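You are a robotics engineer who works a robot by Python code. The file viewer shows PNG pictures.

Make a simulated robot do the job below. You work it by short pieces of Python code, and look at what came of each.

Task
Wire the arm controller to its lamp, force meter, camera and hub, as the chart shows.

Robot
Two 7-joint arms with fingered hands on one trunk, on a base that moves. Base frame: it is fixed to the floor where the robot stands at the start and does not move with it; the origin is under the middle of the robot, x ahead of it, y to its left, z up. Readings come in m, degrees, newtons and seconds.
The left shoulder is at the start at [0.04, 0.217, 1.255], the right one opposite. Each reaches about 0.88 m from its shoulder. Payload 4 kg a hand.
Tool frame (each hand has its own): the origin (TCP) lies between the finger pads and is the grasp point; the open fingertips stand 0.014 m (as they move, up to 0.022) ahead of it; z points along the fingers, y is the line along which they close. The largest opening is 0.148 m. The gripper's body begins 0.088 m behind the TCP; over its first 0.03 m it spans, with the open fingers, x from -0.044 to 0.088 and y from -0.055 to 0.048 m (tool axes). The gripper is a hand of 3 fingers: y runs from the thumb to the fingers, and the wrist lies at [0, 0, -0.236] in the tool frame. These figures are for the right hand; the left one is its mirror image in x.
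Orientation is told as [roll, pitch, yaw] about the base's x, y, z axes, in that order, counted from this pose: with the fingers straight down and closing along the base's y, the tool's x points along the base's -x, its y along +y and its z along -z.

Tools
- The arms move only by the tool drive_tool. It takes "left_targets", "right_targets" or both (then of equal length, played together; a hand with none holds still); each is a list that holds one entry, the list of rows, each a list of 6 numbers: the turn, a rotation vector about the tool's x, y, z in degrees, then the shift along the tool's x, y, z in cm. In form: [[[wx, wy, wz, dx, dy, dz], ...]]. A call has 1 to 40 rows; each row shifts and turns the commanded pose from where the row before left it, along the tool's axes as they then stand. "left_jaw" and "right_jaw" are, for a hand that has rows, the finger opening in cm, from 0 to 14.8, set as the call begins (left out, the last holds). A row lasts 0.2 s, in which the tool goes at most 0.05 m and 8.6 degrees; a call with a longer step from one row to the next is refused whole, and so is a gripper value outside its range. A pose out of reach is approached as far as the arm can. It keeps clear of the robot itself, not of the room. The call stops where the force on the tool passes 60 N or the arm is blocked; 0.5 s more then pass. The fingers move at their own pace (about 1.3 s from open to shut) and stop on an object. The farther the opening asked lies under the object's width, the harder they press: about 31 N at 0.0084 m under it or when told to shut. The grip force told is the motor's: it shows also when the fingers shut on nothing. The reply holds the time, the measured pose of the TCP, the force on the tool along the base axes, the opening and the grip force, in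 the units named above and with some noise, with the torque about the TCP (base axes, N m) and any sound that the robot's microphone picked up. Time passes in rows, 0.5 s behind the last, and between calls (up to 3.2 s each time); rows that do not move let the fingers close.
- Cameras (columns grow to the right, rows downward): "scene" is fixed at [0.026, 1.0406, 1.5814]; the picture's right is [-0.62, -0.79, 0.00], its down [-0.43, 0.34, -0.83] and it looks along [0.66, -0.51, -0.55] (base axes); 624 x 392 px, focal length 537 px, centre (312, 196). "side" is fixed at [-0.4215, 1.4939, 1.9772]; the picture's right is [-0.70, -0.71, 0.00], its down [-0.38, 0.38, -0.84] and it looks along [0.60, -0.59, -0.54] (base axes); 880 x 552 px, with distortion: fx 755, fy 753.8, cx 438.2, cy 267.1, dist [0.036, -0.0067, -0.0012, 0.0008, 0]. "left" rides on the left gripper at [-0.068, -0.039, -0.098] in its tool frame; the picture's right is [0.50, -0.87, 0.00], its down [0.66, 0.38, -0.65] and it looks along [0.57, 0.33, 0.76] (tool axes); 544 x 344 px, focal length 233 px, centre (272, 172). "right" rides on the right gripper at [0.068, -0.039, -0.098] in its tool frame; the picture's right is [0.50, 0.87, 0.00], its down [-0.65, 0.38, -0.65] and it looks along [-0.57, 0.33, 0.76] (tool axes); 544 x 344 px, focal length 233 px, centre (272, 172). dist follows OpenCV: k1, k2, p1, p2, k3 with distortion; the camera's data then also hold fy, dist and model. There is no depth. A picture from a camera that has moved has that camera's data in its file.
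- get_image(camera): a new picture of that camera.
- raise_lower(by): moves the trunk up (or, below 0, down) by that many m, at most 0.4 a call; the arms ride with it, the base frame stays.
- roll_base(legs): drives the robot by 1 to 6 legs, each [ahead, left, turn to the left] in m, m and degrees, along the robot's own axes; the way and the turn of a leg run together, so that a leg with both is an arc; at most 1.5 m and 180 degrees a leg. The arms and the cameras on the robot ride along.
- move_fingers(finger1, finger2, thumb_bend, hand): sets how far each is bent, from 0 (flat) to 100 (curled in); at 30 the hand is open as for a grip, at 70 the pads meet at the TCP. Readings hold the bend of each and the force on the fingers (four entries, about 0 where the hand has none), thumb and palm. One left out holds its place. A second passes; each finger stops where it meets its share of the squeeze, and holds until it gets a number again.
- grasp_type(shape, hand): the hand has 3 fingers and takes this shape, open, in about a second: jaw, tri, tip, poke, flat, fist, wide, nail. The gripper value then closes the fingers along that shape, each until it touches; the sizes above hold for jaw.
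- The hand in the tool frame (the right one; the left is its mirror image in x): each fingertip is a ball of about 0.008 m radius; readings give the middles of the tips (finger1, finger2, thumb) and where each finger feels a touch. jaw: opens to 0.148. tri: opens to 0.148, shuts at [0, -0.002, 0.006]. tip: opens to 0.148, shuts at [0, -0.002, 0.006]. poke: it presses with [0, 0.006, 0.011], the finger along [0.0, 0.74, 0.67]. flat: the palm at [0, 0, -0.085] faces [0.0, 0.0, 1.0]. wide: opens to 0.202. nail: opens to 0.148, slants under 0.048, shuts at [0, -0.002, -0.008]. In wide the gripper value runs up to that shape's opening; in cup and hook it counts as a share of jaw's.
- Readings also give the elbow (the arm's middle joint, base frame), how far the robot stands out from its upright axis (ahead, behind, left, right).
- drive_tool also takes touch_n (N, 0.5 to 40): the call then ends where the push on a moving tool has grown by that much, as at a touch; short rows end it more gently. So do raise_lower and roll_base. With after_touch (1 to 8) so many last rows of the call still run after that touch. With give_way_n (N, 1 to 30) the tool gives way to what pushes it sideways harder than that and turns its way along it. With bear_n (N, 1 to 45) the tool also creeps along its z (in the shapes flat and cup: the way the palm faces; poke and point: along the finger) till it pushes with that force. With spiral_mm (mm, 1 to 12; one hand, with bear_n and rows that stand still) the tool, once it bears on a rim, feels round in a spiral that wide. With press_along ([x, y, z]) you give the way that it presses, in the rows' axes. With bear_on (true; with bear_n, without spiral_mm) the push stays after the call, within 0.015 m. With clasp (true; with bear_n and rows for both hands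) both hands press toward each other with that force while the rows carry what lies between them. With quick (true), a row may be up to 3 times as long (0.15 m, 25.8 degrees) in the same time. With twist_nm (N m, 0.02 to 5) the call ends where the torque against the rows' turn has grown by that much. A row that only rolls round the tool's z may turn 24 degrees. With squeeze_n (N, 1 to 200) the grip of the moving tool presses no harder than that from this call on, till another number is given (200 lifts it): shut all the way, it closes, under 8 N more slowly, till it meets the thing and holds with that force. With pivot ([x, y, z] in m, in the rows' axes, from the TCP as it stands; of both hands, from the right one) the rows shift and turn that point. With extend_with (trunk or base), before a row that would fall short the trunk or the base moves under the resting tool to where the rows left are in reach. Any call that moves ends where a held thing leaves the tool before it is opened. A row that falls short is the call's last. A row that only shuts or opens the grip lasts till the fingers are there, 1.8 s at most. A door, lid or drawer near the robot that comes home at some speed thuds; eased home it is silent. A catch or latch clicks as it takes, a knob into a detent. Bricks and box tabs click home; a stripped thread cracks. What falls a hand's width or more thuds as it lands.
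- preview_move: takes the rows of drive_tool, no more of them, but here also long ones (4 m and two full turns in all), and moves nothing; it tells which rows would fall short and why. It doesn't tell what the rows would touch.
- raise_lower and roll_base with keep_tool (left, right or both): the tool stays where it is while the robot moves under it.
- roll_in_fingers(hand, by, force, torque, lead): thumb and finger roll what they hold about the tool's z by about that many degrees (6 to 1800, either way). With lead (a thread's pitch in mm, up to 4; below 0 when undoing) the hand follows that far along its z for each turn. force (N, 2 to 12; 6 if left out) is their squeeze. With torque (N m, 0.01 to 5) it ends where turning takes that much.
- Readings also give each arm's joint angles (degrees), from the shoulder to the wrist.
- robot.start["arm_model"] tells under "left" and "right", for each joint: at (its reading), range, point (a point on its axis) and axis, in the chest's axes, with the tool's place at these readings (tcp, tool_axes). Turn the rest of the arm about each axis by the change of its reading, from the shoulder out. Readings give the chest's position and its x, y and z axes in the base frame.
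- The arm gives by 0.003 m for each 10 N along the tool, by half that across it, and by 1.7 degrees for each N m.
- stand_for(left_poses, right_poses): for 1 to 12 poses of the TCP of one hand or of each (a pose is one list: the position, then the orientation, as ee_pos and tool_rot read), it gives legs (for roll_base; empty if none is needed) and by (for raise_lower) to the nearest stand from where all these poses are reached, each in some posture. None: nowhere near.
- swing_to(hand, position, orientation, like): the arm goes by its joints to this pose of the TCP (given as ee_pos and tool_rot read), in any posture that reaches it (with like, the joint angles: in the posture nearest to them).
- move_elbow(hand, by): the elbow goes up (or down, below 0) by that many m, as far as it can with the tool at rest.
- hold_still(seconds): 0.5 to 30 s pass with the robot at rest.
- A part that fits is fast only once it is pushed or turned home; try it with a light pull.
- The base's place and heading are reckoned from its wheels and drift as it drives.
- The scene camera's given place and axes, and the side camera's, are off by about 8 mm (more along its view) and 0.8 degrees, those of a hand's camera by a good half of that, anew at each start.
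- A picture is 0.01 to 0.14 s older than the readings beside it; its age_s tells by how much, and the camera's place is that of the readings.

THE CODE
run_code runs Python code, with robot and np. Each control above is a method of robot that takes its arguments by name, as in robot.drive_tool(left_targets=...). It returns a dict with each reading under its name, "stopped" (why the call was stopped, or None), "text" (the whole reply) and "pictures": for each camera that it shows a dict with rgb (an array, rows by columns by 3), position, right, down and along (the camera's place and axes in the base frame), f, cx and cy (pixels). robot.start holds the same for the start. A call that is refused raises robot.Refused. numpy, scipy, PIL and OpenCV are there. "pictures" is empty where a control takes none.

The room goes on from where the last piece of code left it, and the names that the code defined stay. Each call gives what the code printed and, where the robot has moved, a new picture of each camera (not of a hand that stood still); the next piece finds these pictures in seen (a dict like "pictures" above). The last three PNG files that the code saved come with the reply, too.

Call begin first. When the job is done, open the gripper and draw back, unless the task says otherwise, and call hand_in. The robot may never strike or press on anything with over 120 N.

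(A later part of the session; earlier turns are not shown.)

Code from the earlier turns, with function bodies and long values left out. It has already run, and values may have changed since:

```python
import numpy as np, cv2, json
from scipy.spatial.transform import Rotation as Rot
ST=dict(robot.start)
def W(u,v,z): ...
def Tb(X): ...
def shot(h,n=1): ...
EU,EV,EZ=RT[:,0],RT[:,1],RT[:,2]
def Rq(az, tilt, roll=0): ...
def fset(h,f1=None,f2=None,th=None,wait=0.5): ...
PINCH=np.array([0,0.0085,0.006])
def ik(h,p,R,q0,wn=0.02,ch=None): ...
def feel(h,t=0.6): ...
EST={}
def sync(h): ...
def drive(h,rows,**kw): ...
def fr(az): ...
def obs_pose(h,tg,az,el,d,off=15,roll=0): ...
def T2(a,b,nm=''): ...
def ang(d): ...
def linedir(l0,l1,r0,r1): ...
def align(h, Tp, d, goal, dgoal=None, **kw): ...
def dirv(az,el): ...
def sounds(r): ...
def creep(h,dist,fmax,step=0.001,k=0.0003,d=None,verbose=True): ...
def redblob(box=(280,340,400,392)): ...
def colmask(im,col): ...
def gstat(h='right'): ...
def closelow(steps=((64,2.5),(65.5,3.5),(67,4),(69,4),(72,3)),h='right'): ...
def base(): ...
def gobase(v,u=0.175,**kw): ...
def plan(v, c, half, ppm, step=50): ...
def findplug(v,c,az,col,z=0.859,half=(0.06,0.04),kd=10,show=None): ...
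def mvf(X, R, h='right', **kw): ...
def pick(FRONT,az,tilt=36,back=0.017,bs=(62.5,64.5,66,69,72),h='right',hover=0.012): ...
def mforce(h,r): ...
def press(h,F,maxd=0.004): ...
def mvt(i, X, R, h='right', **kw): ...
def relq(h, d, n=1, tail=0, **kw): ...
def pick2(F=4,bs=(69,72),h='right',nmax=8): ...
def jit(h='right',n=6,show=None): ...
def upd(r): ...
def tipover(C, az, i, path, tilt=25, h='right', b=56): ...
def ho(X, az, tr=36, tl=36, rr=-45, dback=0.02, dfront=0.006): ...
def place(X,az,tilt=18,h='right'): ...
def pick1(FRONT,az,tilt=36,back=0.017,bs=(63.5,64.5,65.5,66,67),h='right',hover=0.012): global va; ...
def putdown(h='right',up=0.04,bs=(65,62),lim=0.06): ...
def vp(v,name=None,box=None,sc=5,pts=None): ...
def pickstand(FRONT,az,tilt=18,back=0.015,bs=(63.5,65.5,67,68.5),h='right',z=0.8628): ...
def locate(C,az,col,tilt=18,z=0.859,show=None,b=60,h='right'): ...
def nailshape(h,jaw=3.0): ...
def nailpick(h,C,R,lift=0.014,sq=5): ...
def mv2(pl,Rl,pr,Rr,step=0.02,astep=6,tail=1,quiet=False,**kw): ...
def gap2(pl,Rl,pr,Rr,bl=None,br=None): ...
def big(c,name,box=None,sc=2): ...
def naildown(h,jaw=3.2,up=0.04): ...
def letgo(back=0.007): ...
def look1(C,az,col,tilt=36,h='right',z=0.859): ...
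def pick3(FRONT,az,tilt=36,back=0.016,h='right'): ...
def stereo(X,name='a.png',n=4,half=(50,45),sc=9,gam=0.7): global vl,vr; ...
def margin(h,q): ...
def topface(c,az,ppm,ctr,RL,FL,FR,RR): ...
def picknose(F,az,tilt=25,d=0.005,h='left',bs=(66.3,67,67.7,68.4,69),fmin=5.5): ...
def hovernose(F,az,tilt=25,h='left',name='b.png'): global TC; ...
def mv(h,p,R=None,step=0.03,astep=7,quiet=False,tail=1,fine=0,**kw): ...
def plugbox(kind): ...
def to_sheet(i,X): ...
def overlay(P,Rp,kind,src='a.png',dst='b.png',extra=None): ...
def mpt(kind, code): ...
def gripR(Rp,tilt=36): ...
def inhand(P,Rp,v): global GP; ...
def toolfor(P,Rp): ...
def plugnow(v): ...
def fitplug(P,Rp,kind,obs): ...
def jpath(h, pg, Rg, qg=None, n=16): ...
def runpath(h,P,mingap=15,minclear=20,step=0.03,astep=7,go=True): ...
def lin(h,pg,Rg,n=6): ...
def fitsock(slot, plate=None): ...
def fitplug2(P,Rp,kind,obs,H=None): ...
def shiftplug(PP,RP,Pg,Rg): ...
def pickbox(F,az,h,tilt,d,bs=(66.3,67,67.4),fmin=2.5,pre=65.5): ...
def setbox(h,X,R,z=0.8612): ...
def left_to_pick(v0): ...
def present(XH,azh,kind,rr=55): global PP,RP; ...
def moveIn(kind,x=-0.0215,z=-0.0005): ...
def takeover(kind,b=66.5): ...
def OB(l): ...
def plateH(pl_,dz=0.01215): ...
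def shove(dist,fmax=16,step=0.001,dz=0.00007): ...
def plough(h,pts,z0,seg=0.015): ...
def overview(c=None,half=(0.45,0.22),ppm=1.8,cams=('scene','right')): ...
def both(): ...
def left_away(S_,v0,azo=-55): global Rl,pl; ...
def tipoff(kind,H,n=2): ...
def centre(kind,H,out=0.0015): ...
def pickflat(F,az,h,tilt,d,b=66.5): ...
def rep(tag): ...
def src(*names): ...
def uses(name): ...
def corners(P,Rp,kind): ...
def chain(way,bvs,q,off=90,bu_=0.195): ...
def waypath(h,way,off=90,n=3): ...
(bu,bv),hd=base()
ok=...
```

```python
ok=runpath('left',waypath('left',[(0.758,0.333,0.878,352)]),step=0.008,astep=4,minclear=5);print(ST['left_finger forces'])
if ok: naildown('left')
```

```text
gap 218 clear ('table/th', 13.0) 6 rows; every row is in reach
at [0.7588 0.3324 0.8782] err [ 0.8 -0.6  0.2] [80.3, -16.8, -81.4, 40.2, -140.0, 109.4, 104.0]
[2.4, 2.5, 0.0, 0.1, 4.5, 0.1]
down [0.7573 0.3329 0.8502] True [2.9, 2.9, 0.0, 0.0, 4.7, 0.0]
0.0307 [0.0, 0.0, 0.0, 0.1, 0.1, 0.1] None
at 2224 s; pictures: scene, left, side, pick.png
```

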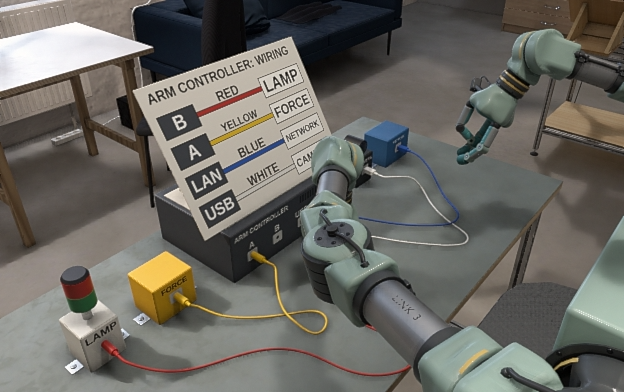

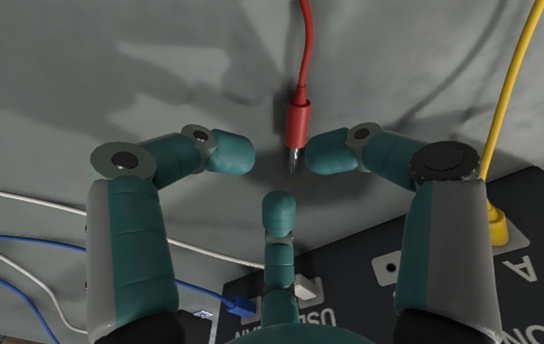

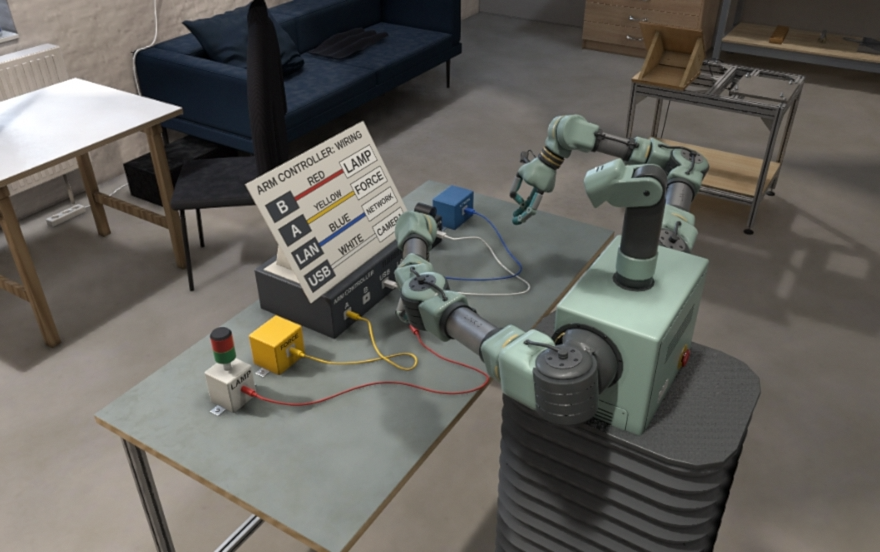

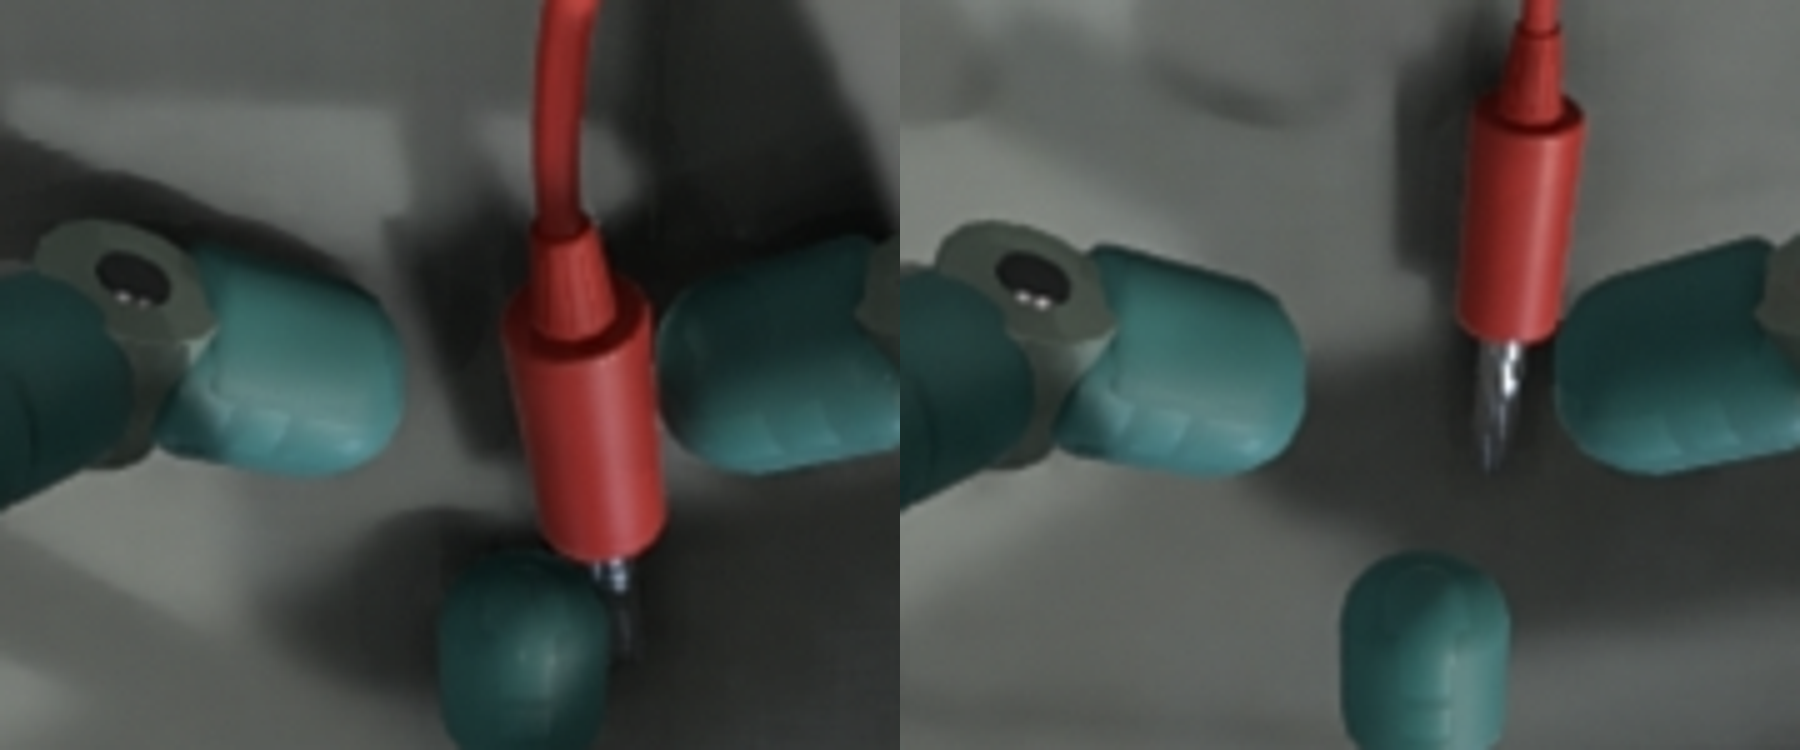

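```python
v_=shot('left',3)
o=findplug(v_,W(0.757,0.337,0.857),-30,'red',z=0.857,kd=8,show='b.png')
SB=W(0.892,0.347,0.896)
sync('left')
ok=runpath('left',lin('left',W(0.70,0.42,1.0),EST['left'][1]))
drive('left',[[0]*6],squeeze_n=200)
upd(robot.grasp_type(shape='jaw',hand='left'))
pl,Rl=obs_pose('left',SB-EU*0.02,-60,15,0.25,off=20)
ok=ok and runpath('left',jpath('left',W(0.68,0.70,1.05),Rl,[76,70,-77,110,-78,50,75],n=24),mingap=25)
fset('left',45,None,40,1.0);fset('left',45,100,None,2.5)
```

```text
plug front [0.7708 0.3381 0.857 ] az -38.7 width 13.8..14.0 len 38.8
gap 237 clear ('table/f2', 43.7) 6 rows; every row is in reach
at [0.6994 0.4184 0.9994] err [-0.6 -1.6 -0.6] [90.7, 4.0, -79.4, 81.6, -135.0, 125.1, 116.7]
goal joints [ 80.  76. -76. 120. -84.  50.  83.] 0.0
gap 308 clear ('plugA/f2', 112.1) 24 rows; every row is in reach
at [0.6804 0.6993 1.0508] err [ 0.4 -0.7  0.8] [40.6, 65.4, -23.7, 120.8, -103.1, 74.4, 82.8]
left bend [45.0, 30.0, 39.0] ff [0.0, 0.1, 0.1, 0.0, 0.0, 0.0] gf 0.0 tips [[-47.8, 26.7, 5.4], [71.2, 41.4, 6.0], [-0.2, -63.7, 5.5]] F [0.1 0.1 0. ]
left bend [45.0, 100.0, 34.0] ff [0.0, 0.0, 0.0, 0.1, 0.0, 0.0] gf 0.1 tips [[-47.8, 26.7, 5.4], [-18.3, -10.0, -45.9], [-1.2, -54.8, 3.3]] F [-0.  -0.   0.2]
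at 2239 s; pictures: scene, left, side, b.png
```

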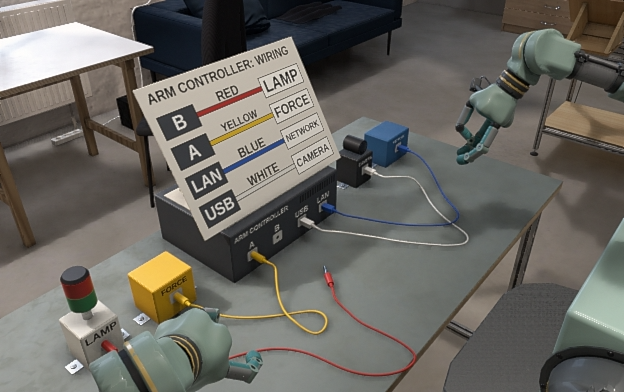

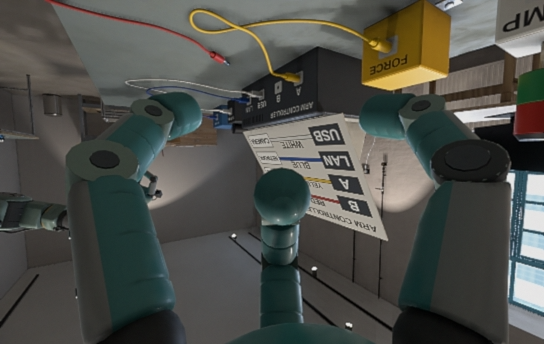

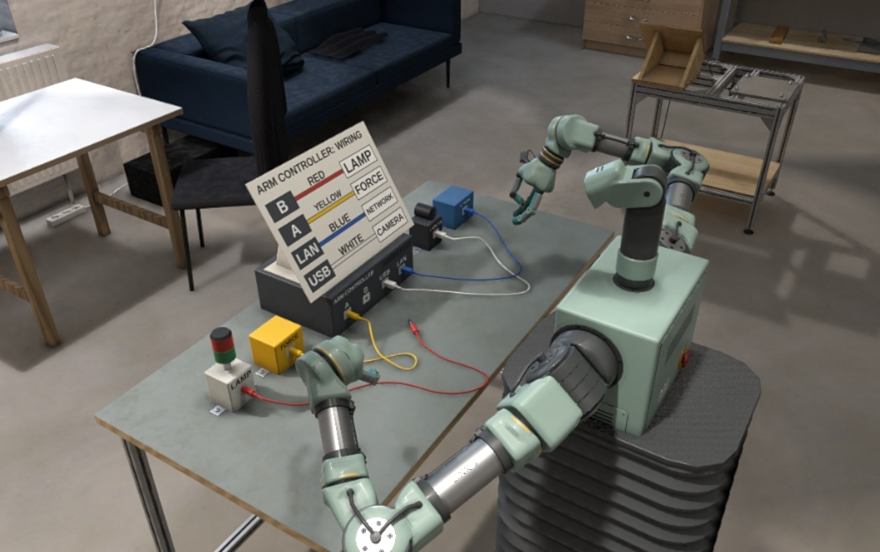

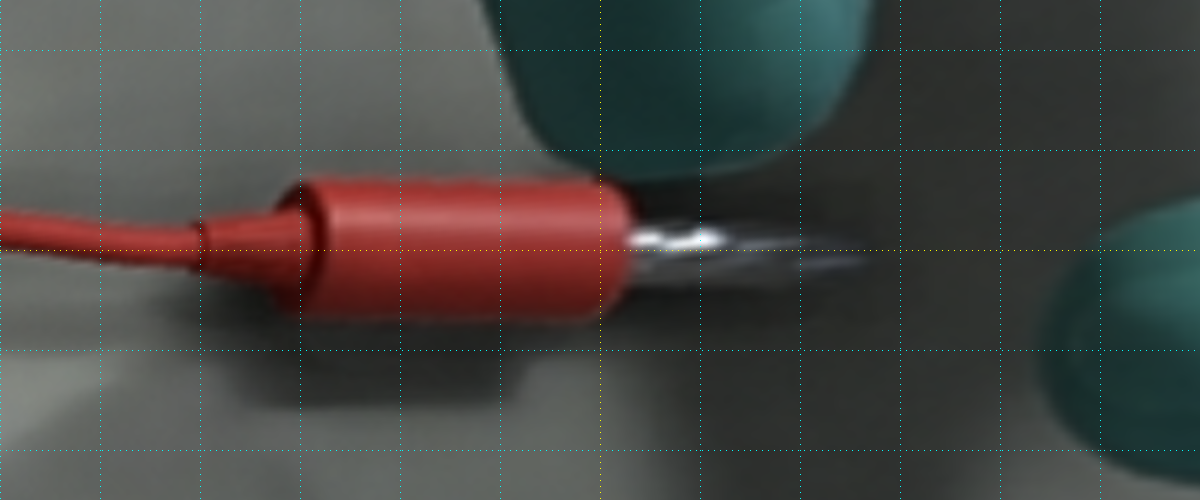

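```python
Fr,azr=o
gobase(0.56,0.19)
(bu,bv),hd=base()
Rk=Rq(azr,36);Xk=Fr+fr(azr)@[-0.032,-0.012,0.07]
print(ST['right_joint angles'])
for q0 in (ST['right_joint angles'],[100,20,-110,90,-90,60,40],[100,20,-110,90,90,-60,-100]):
    q,e=ik('right',Xk-Rk@PINCH,Rk,q0);q2,e2=ik('right',SB-EU*0.03-Rq(0,36)@PINCH,Rq(0,36),q);print(q.round(),round(e,2),q2.round(),round(e2,2))
runpath('right',lin('right',Xk-Rk@PINCH,Rk,10),go=False)
```

```text
base (array([0.1887, 0.5569]), 12.3) None
[113.4, 83.7, -97.2, 107.7, 132.9, -88.4, -152.7]
[ 101.   27. -115.  111.   95. -106.  -21.] 0.0 [  93.   33. -110.   88.   74.  -63.  -93.] 0.0
[ 110.   22. -128.  111. -141.   92.  103.] 0.0 [ 102.   29. -127.   88. -132.   51.   65.] 0.0
[ 114.   19. -135.  111.   93.  -84.  -22.] 0.0 [ 105.   27. -132.   88.   75.  -47.  -87.] 0.0
gap 279 clear ('table/f1', 65.8) 10 rows; every row is in reach
NOT RUN
at 2241 s; pictures: scene, right, left, side
```

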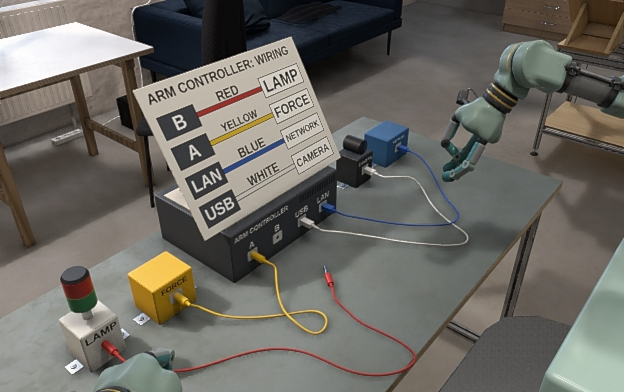

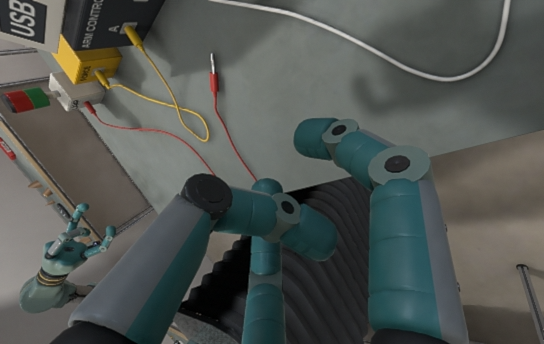

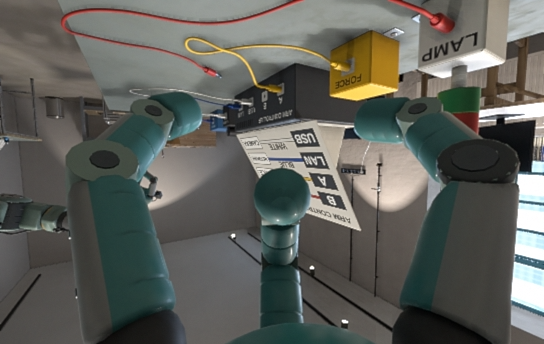

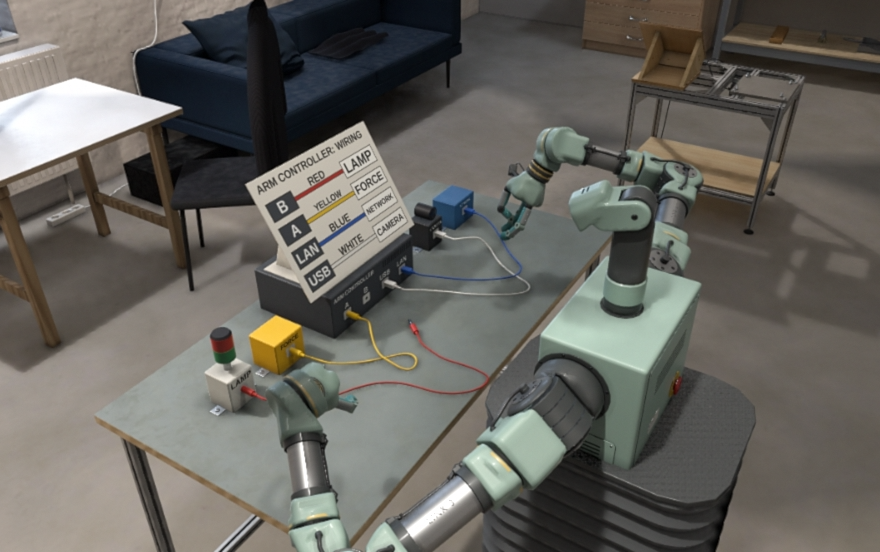

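```python
if runpath('right',lin('right',Xk-Rk@PINCH,Rk,10)):
    o=look1(Fr,azr,'red')
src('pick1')
```

```text
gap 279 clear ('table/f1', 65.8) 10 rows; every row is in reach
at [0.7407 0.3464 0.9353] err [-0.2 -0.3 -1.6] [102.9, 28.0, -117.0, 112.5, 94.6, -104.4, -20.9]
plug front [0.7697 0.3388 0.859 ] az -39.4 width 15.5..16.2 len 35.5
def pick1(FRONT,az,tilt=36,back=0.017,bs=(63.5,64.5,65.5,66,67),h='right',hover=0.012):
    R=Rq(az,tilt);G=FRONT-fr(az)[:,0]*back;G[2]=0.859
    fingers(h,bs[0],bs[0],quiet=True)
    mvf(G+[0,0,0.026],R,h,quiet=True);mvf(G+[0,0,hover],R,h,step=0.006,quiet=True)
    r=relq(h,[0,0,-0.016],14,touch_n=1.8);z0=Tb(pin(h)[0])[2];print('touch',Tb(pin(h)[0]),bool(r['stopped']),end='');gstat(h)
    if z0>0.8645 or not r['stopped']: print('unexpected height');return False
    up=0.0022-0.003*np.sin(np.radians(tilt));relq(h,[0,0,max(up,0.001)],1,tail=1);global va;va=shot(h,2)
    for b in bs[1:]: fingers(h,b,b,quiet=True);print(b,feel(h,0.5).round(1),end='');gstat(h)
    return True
at 2246 s; pictures: scene, right, side, b.png
```

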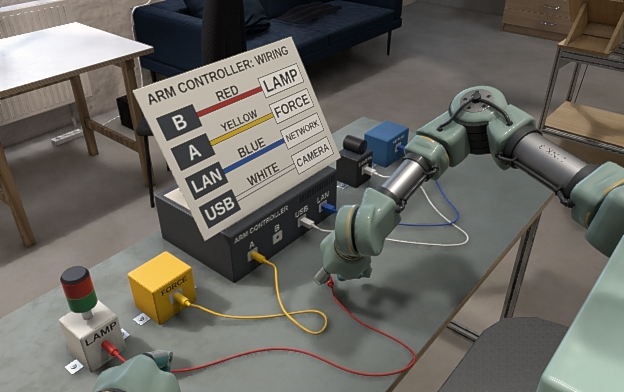

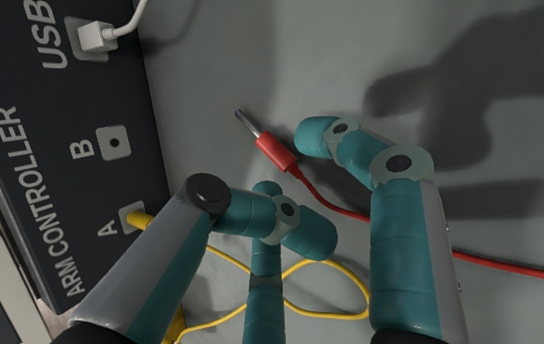

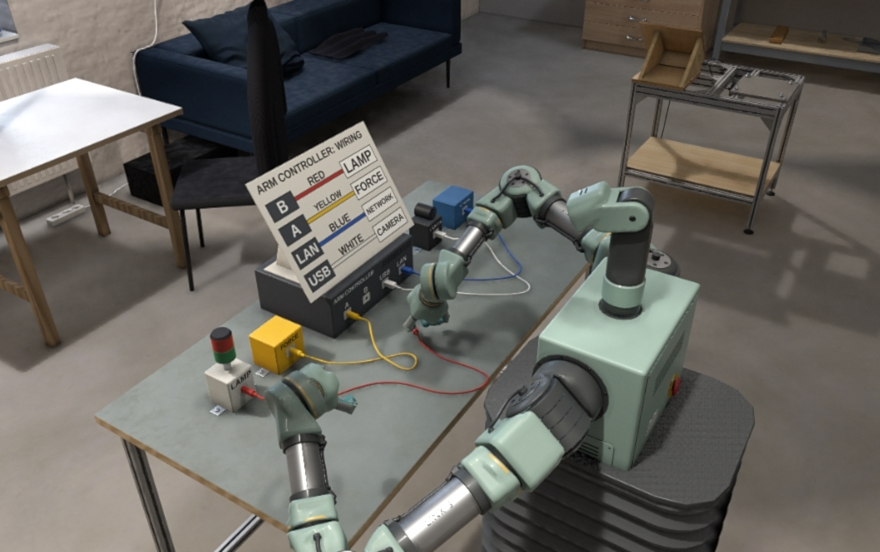

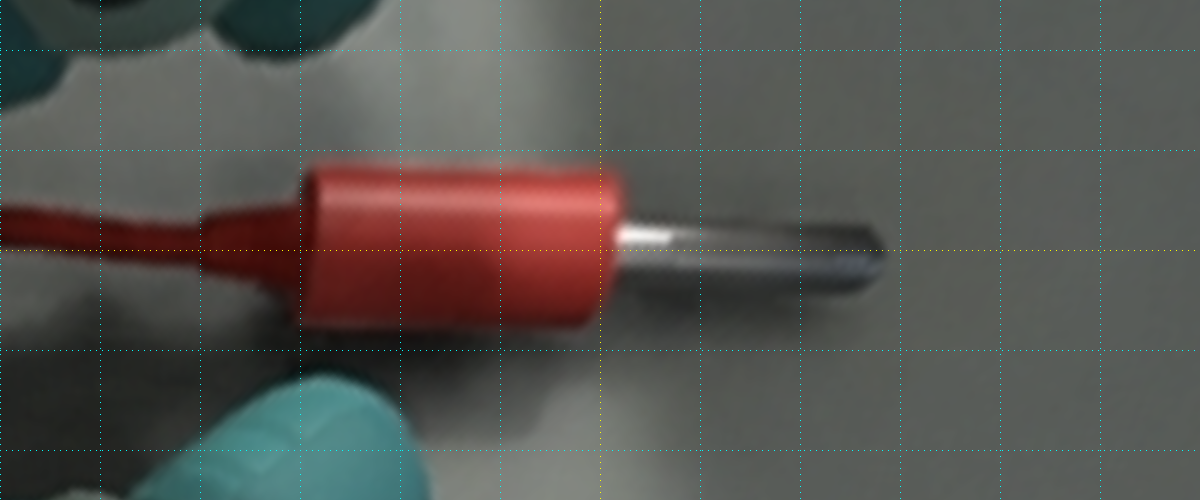

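```python
ok=pick3(o[0],o[1]-0.8);print(ok)
```

```text
touch [0.7573 0.3491 0.8602] True  ff [2.6, 1.3] tips [[17.7, 10.5, 5.8], [-18.1, 11.1, 5.7]] contact dz mm [-10.3  -9.6]
64.7 [ 0.3 -0.2 -0. ]  ff [0.1, 0.1] tips [[16.6, 8.8, 5.0], [-15.4, 10.1, 5.7]] 
65.6 [0.1 0.6 0.2]  ff [0.0, 0.0] tips [[15.2, 7.2, 5.5], [-14.6, 8.7, 6.2]] 
Fz 0.3  ff [0.1, 0.1] tips [[15.2, 7.2, 5.5], [-14.6, 8.7, 6.2]] 
Fz 0.3  ff [0.0, 0.0] tips [[15.2, 7.2, 5.5], [-14.6, 8.7, 6.2]] 
Fz -0.1  ff [0.1, 0.1] tips [[15.2, 7.2, 5.5], [-14.6, 8.7, 6.2]] 
Fz 1.6  ff [1.5, 1.3] tips [[14.1, 8.1, 6.0], [-14.6, 8.7, 6.2]] contact dz mm [-10.   -8.5]
up Fz 2.7  ff [1.3, 1.5] tips [[14.5, 9.1, 5.9], [-14.6, 8.7, 6.2]] contact dz mm [ -9.  -10.4]
up Fz 2.0  ff [1.0, 1.0] tips [[14.5, 9.1, 5.9], [-15.0, 10.1, 5.3]] contact dz mm [-9.5 -8.6]
up Fz 0.7  ff [0.1, 0.0] tips [[14.9, 8.0, 5.0], [-14.0, 8.1, 4.3]] 
66.3 [-0.3  0.3 -0.4]  ff [0.3, 0.3] tips [[13.7, 7.6, 5.6], [-13.7, 7.9, 5.8]] 
67 [ 0.2 -0.   0.1]  ff [3.8, 3.8] tips [[12.7, 8.5, 4.6], [-12.2, 6.8, 4.8]] contact dz mm [-1.8 -2.6]
lifted  ff [3.8, 3.9] tips [[13.5, 7.6, 6.2], [-12.2, 6.8, 4.8]] contact dz mm [-1.6 -2.2]
True
at 2267 s; pictures: scene, right, side, pick.png
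```

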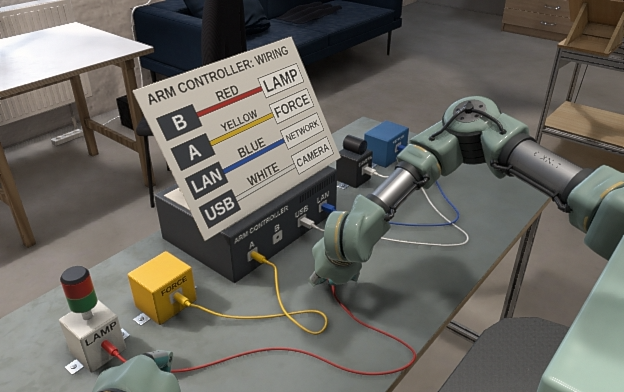

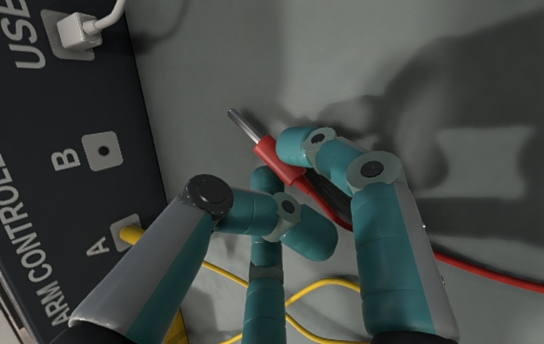

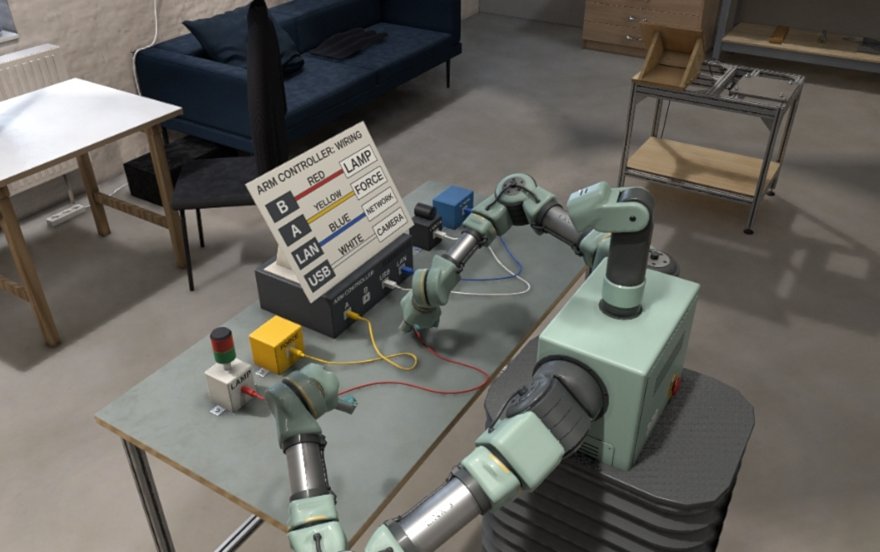

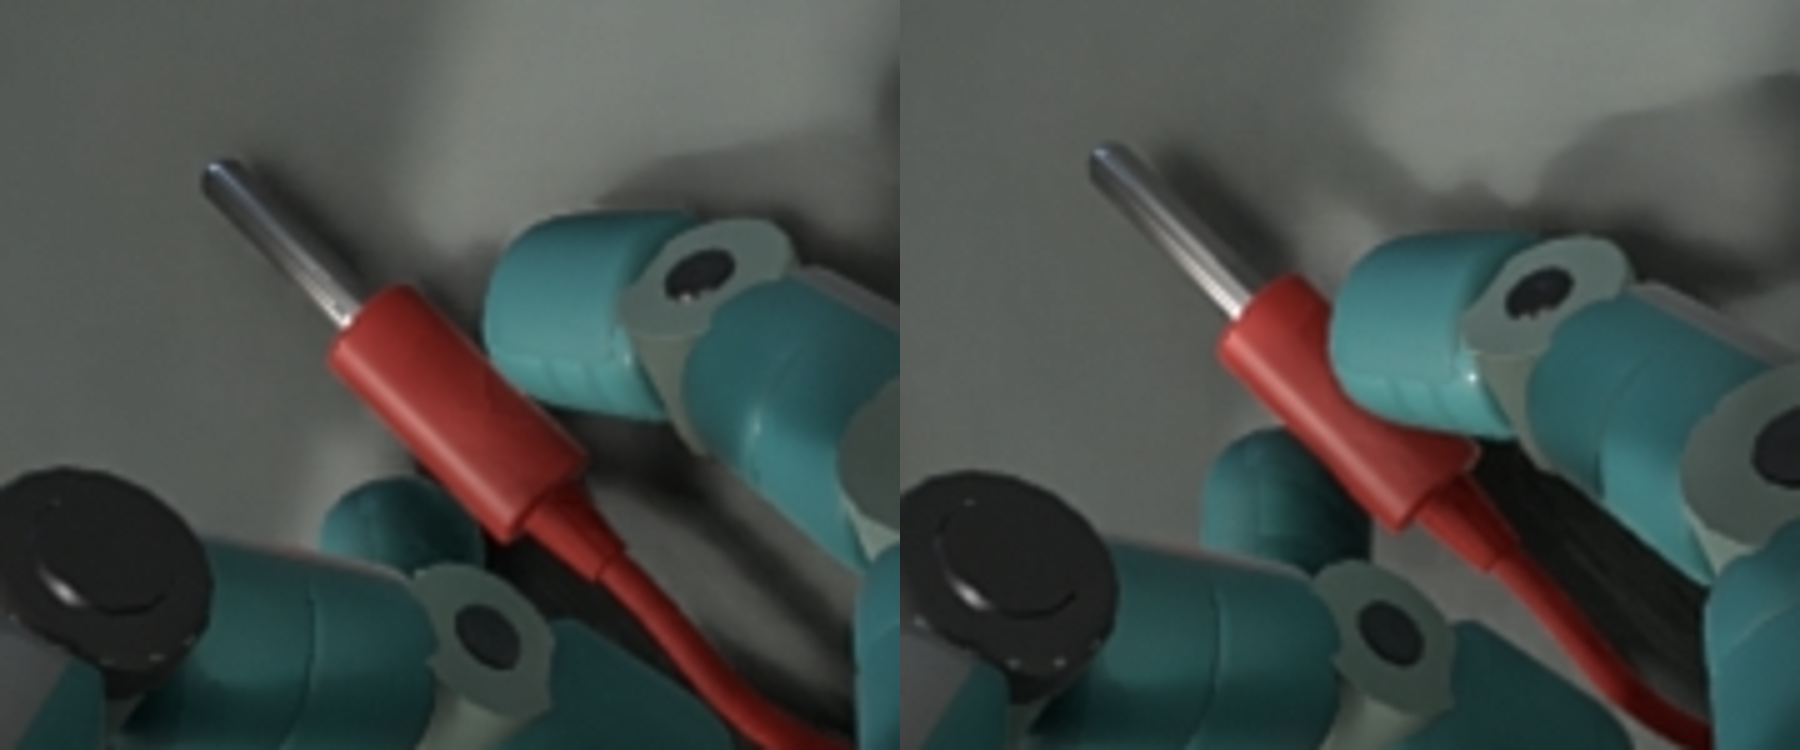

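```python
sync('right');Rg=Rq(-0.8,36)
ok=runpath('right',lin('right',W(0.795,0.345,0.873)-Rg@PINCH,Rg,8),step=0.006,astep=2.5,minclear=5);gstat()
feel('right',2.0);gstat()
v2=shot('right',3);vp(v2,'a.png');
```

```text
gap 273 clear ('table/f1', 10.9) 16 rows; every row is in reach
at [0.799  0.3445 0.8853] err [ 0.6 -0.4  2.5] [92.1, 40.0, -112.1, 106.7, 65.9, -70.5, -76.5]
  ff [3.6, 3.9] tips [[13.2, 7.5, 4.9], [-12.2, 6.8, 4.8]] contact dz mm [-2.7 -3.2]
  ff [3.6, 3.9] tips [[13.2, 7.5, 4.9], [-12.2, 6.8, 4.8]] contact dz mm [-3.  -3.1]
at 2273 s; pictures: scene, right, side, a.png
```

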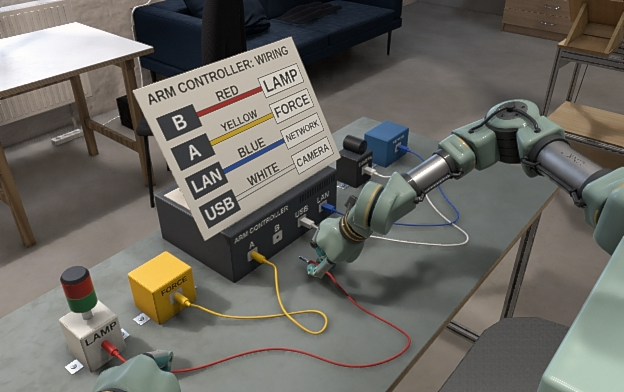

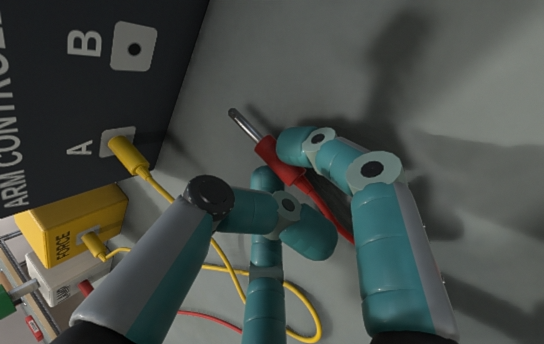

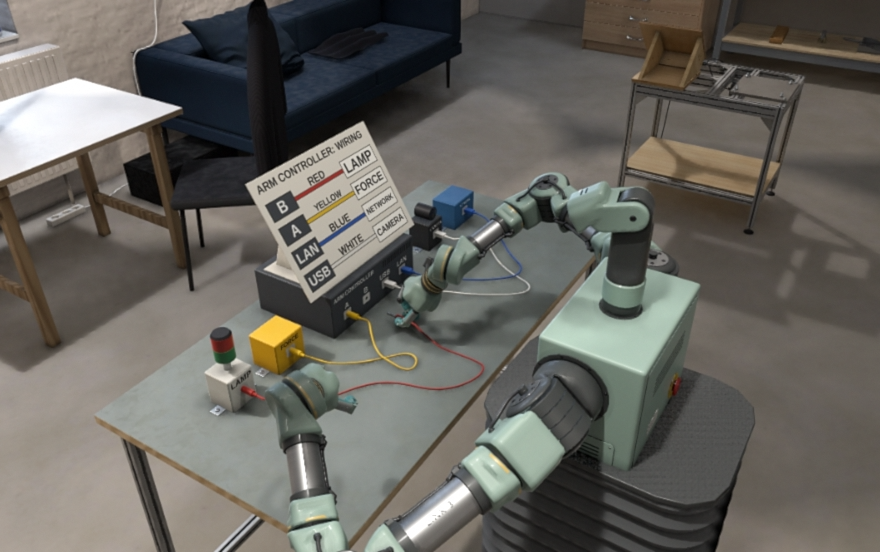

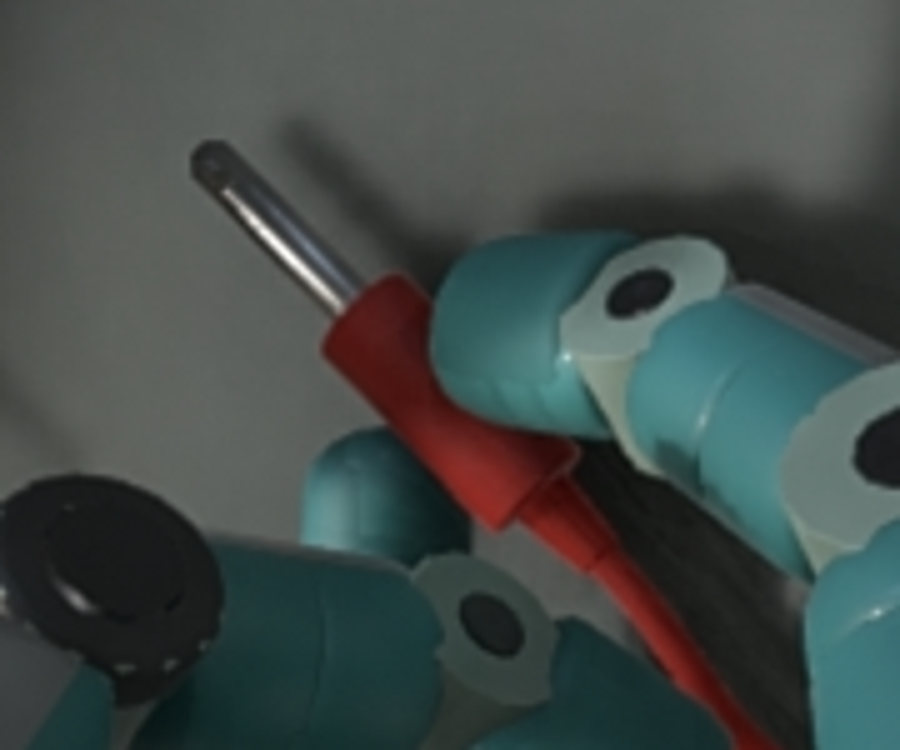

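```python
ok=runpath('right',lin('right',SB-EU*0.062+[0,0,0.002]-Rg@PINCH,Rg,6),step=0.005,astep=2.5,minclear=10);gstat()
if ok and runpath('left',lin('left',pl,Rl)):
    stereo(SB-EU*0.026,half=(52,45),sc=9,gam=0.65)
gstat()
```

```text
gap 356 clear ('table/f1', 20.6) 12 rows; every row is in reach
at [0.8332 0.3472 0.9069] err [-0.2  0.3 -1. ] [94.4, 37.2, -111.1, 99.0, 72.0, -68.0, -84.2]
  ff [3.6, 3.8] tips [[13.2, 7.5, 4.9], [-12.2, 6.8, 4.8]] contact dz mm [-2.1 -1.6]
gap 30 clear ('ctrl/th', 31.3) 18 rows; every row is in reach
at [0.8121 0.4472 0.9661] err [ 1.2 -0.   0. ] [58.9, 12.3, -52.1, 88.7, -143.9, 71.8, 99.1]
  ff [3.7, 3.8] tips [[13.2, 7.5, 4.9], [-12.2, 6.8, 4.8]] contact dz mm [-3.1 -2.9]
at 2280 s; pictures: scene, right, left, side, a.png
```

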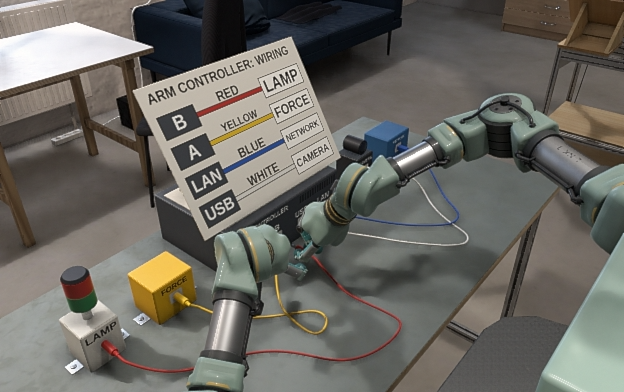

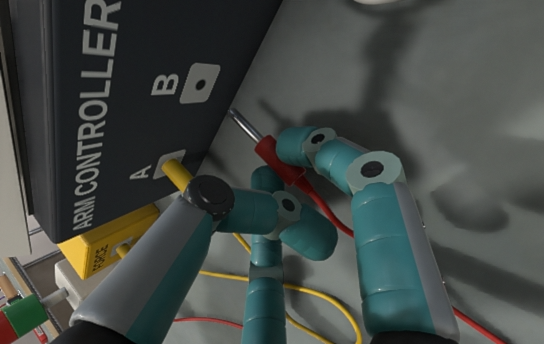

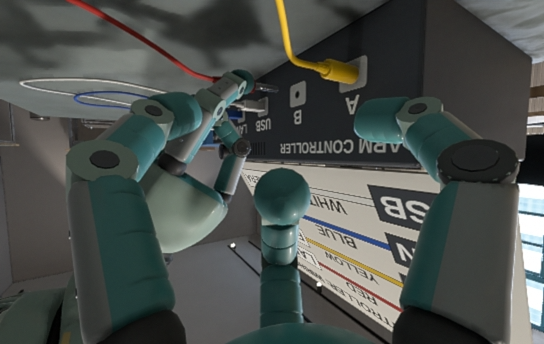

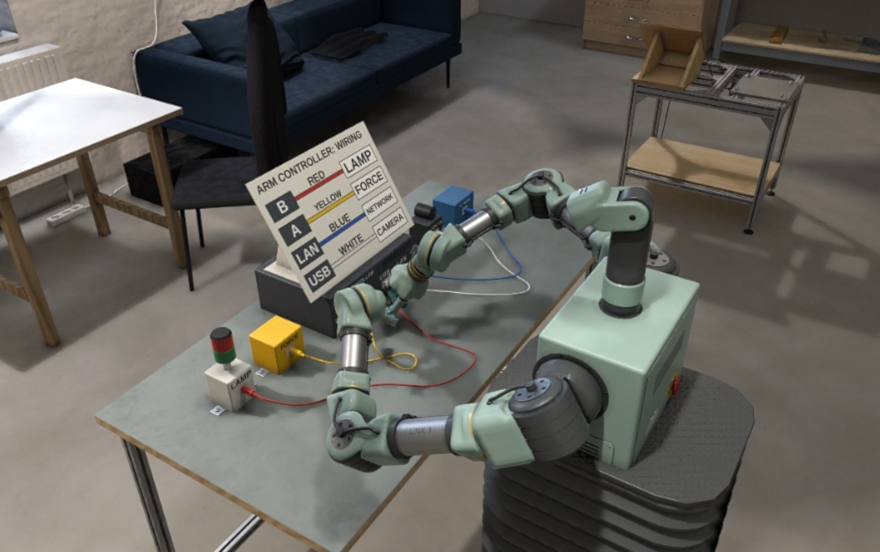

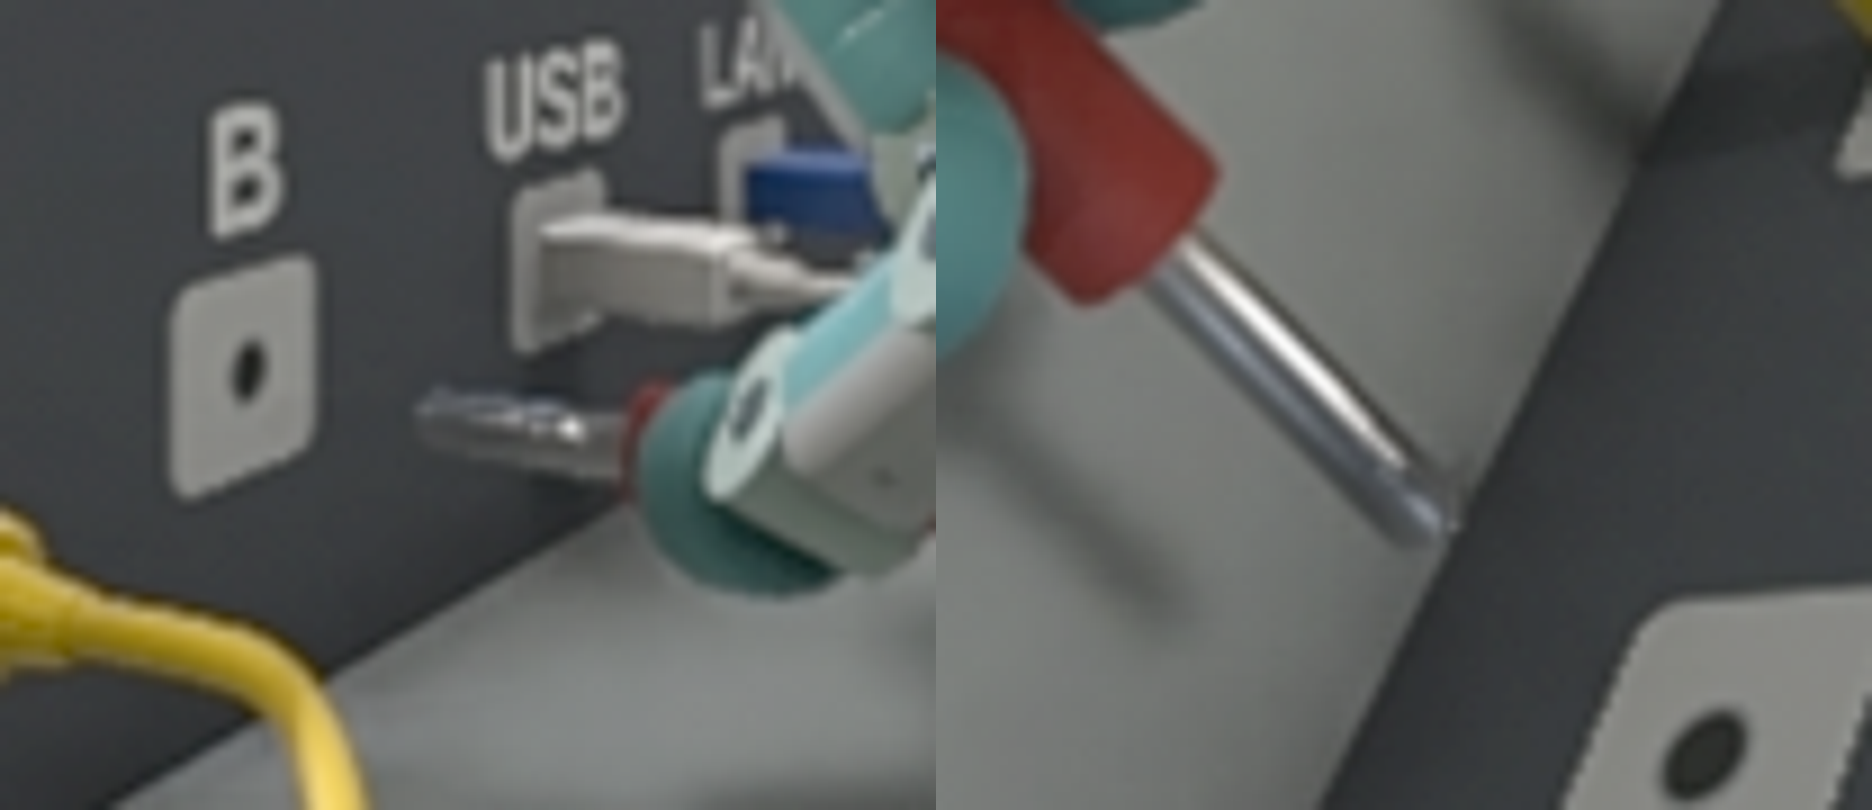

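```python
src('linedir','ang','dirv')
H=T2((248,371),(1705,755),'hole')
Tp=T2((437,418),(1420,505),'ball')
Fp=T2((645,449),(1153,238),'front')
print('dir',ang(Tp-Fp),np.linalg.norm(Tp-Fp),'ball-H',Tb(Tp-H))
```

```text
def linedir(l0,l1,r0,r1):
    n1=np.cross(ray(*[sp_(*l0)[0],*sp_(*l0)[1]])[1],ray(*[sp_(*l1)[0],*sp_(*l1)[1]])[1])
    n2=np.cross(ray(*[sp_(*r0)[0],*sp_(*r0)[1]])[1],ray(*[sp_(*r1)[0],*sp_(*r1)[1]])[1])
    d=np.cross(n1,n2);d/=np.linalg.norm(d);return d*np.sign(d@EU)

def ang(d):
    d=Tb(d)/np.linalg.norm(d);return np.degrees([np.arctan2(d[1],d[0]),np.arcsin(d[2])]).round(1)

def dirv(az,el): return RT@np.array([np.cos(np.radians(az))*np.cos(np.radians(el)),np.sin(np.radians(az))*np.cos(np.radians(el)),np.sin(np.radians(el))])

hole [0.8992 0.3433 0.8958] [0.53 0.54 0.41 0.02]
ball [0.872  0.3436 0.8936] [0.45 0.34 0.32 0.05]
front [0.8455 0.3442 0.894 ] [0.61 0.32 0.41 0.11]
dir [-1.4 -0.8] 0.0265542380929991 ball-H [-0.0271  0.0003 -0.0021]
at 2280 s; pictures: none, as the robot has not moved
```

```python
DS=dirv(-0.8,0)
p,R=align('right',Tp,Tp-Fp,H-EU*0.008,DS)
mv('right',p,R,step=0.003,astep=1,tail=3,touch_n=2);gstat()
stereo(H-EU*0.016,half=(48,42),sc=9,gam=0.65)
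```

```text
right t 2283.3 uvz [0.8517 0.3471 0.9077] F [0.3 0.1 0.3] err mm [-0.4  0.6 -0.7] deg [0.1 0.3 0.1] stop None
  ff [3.7, 3.9] tips [[13.2, 7.5, 4.9], [-12.1, 8.1, 5.4]] contact dz mm [-2.4 -1.4]
at 2283 s; pictures: scene, right, side, a.png
```

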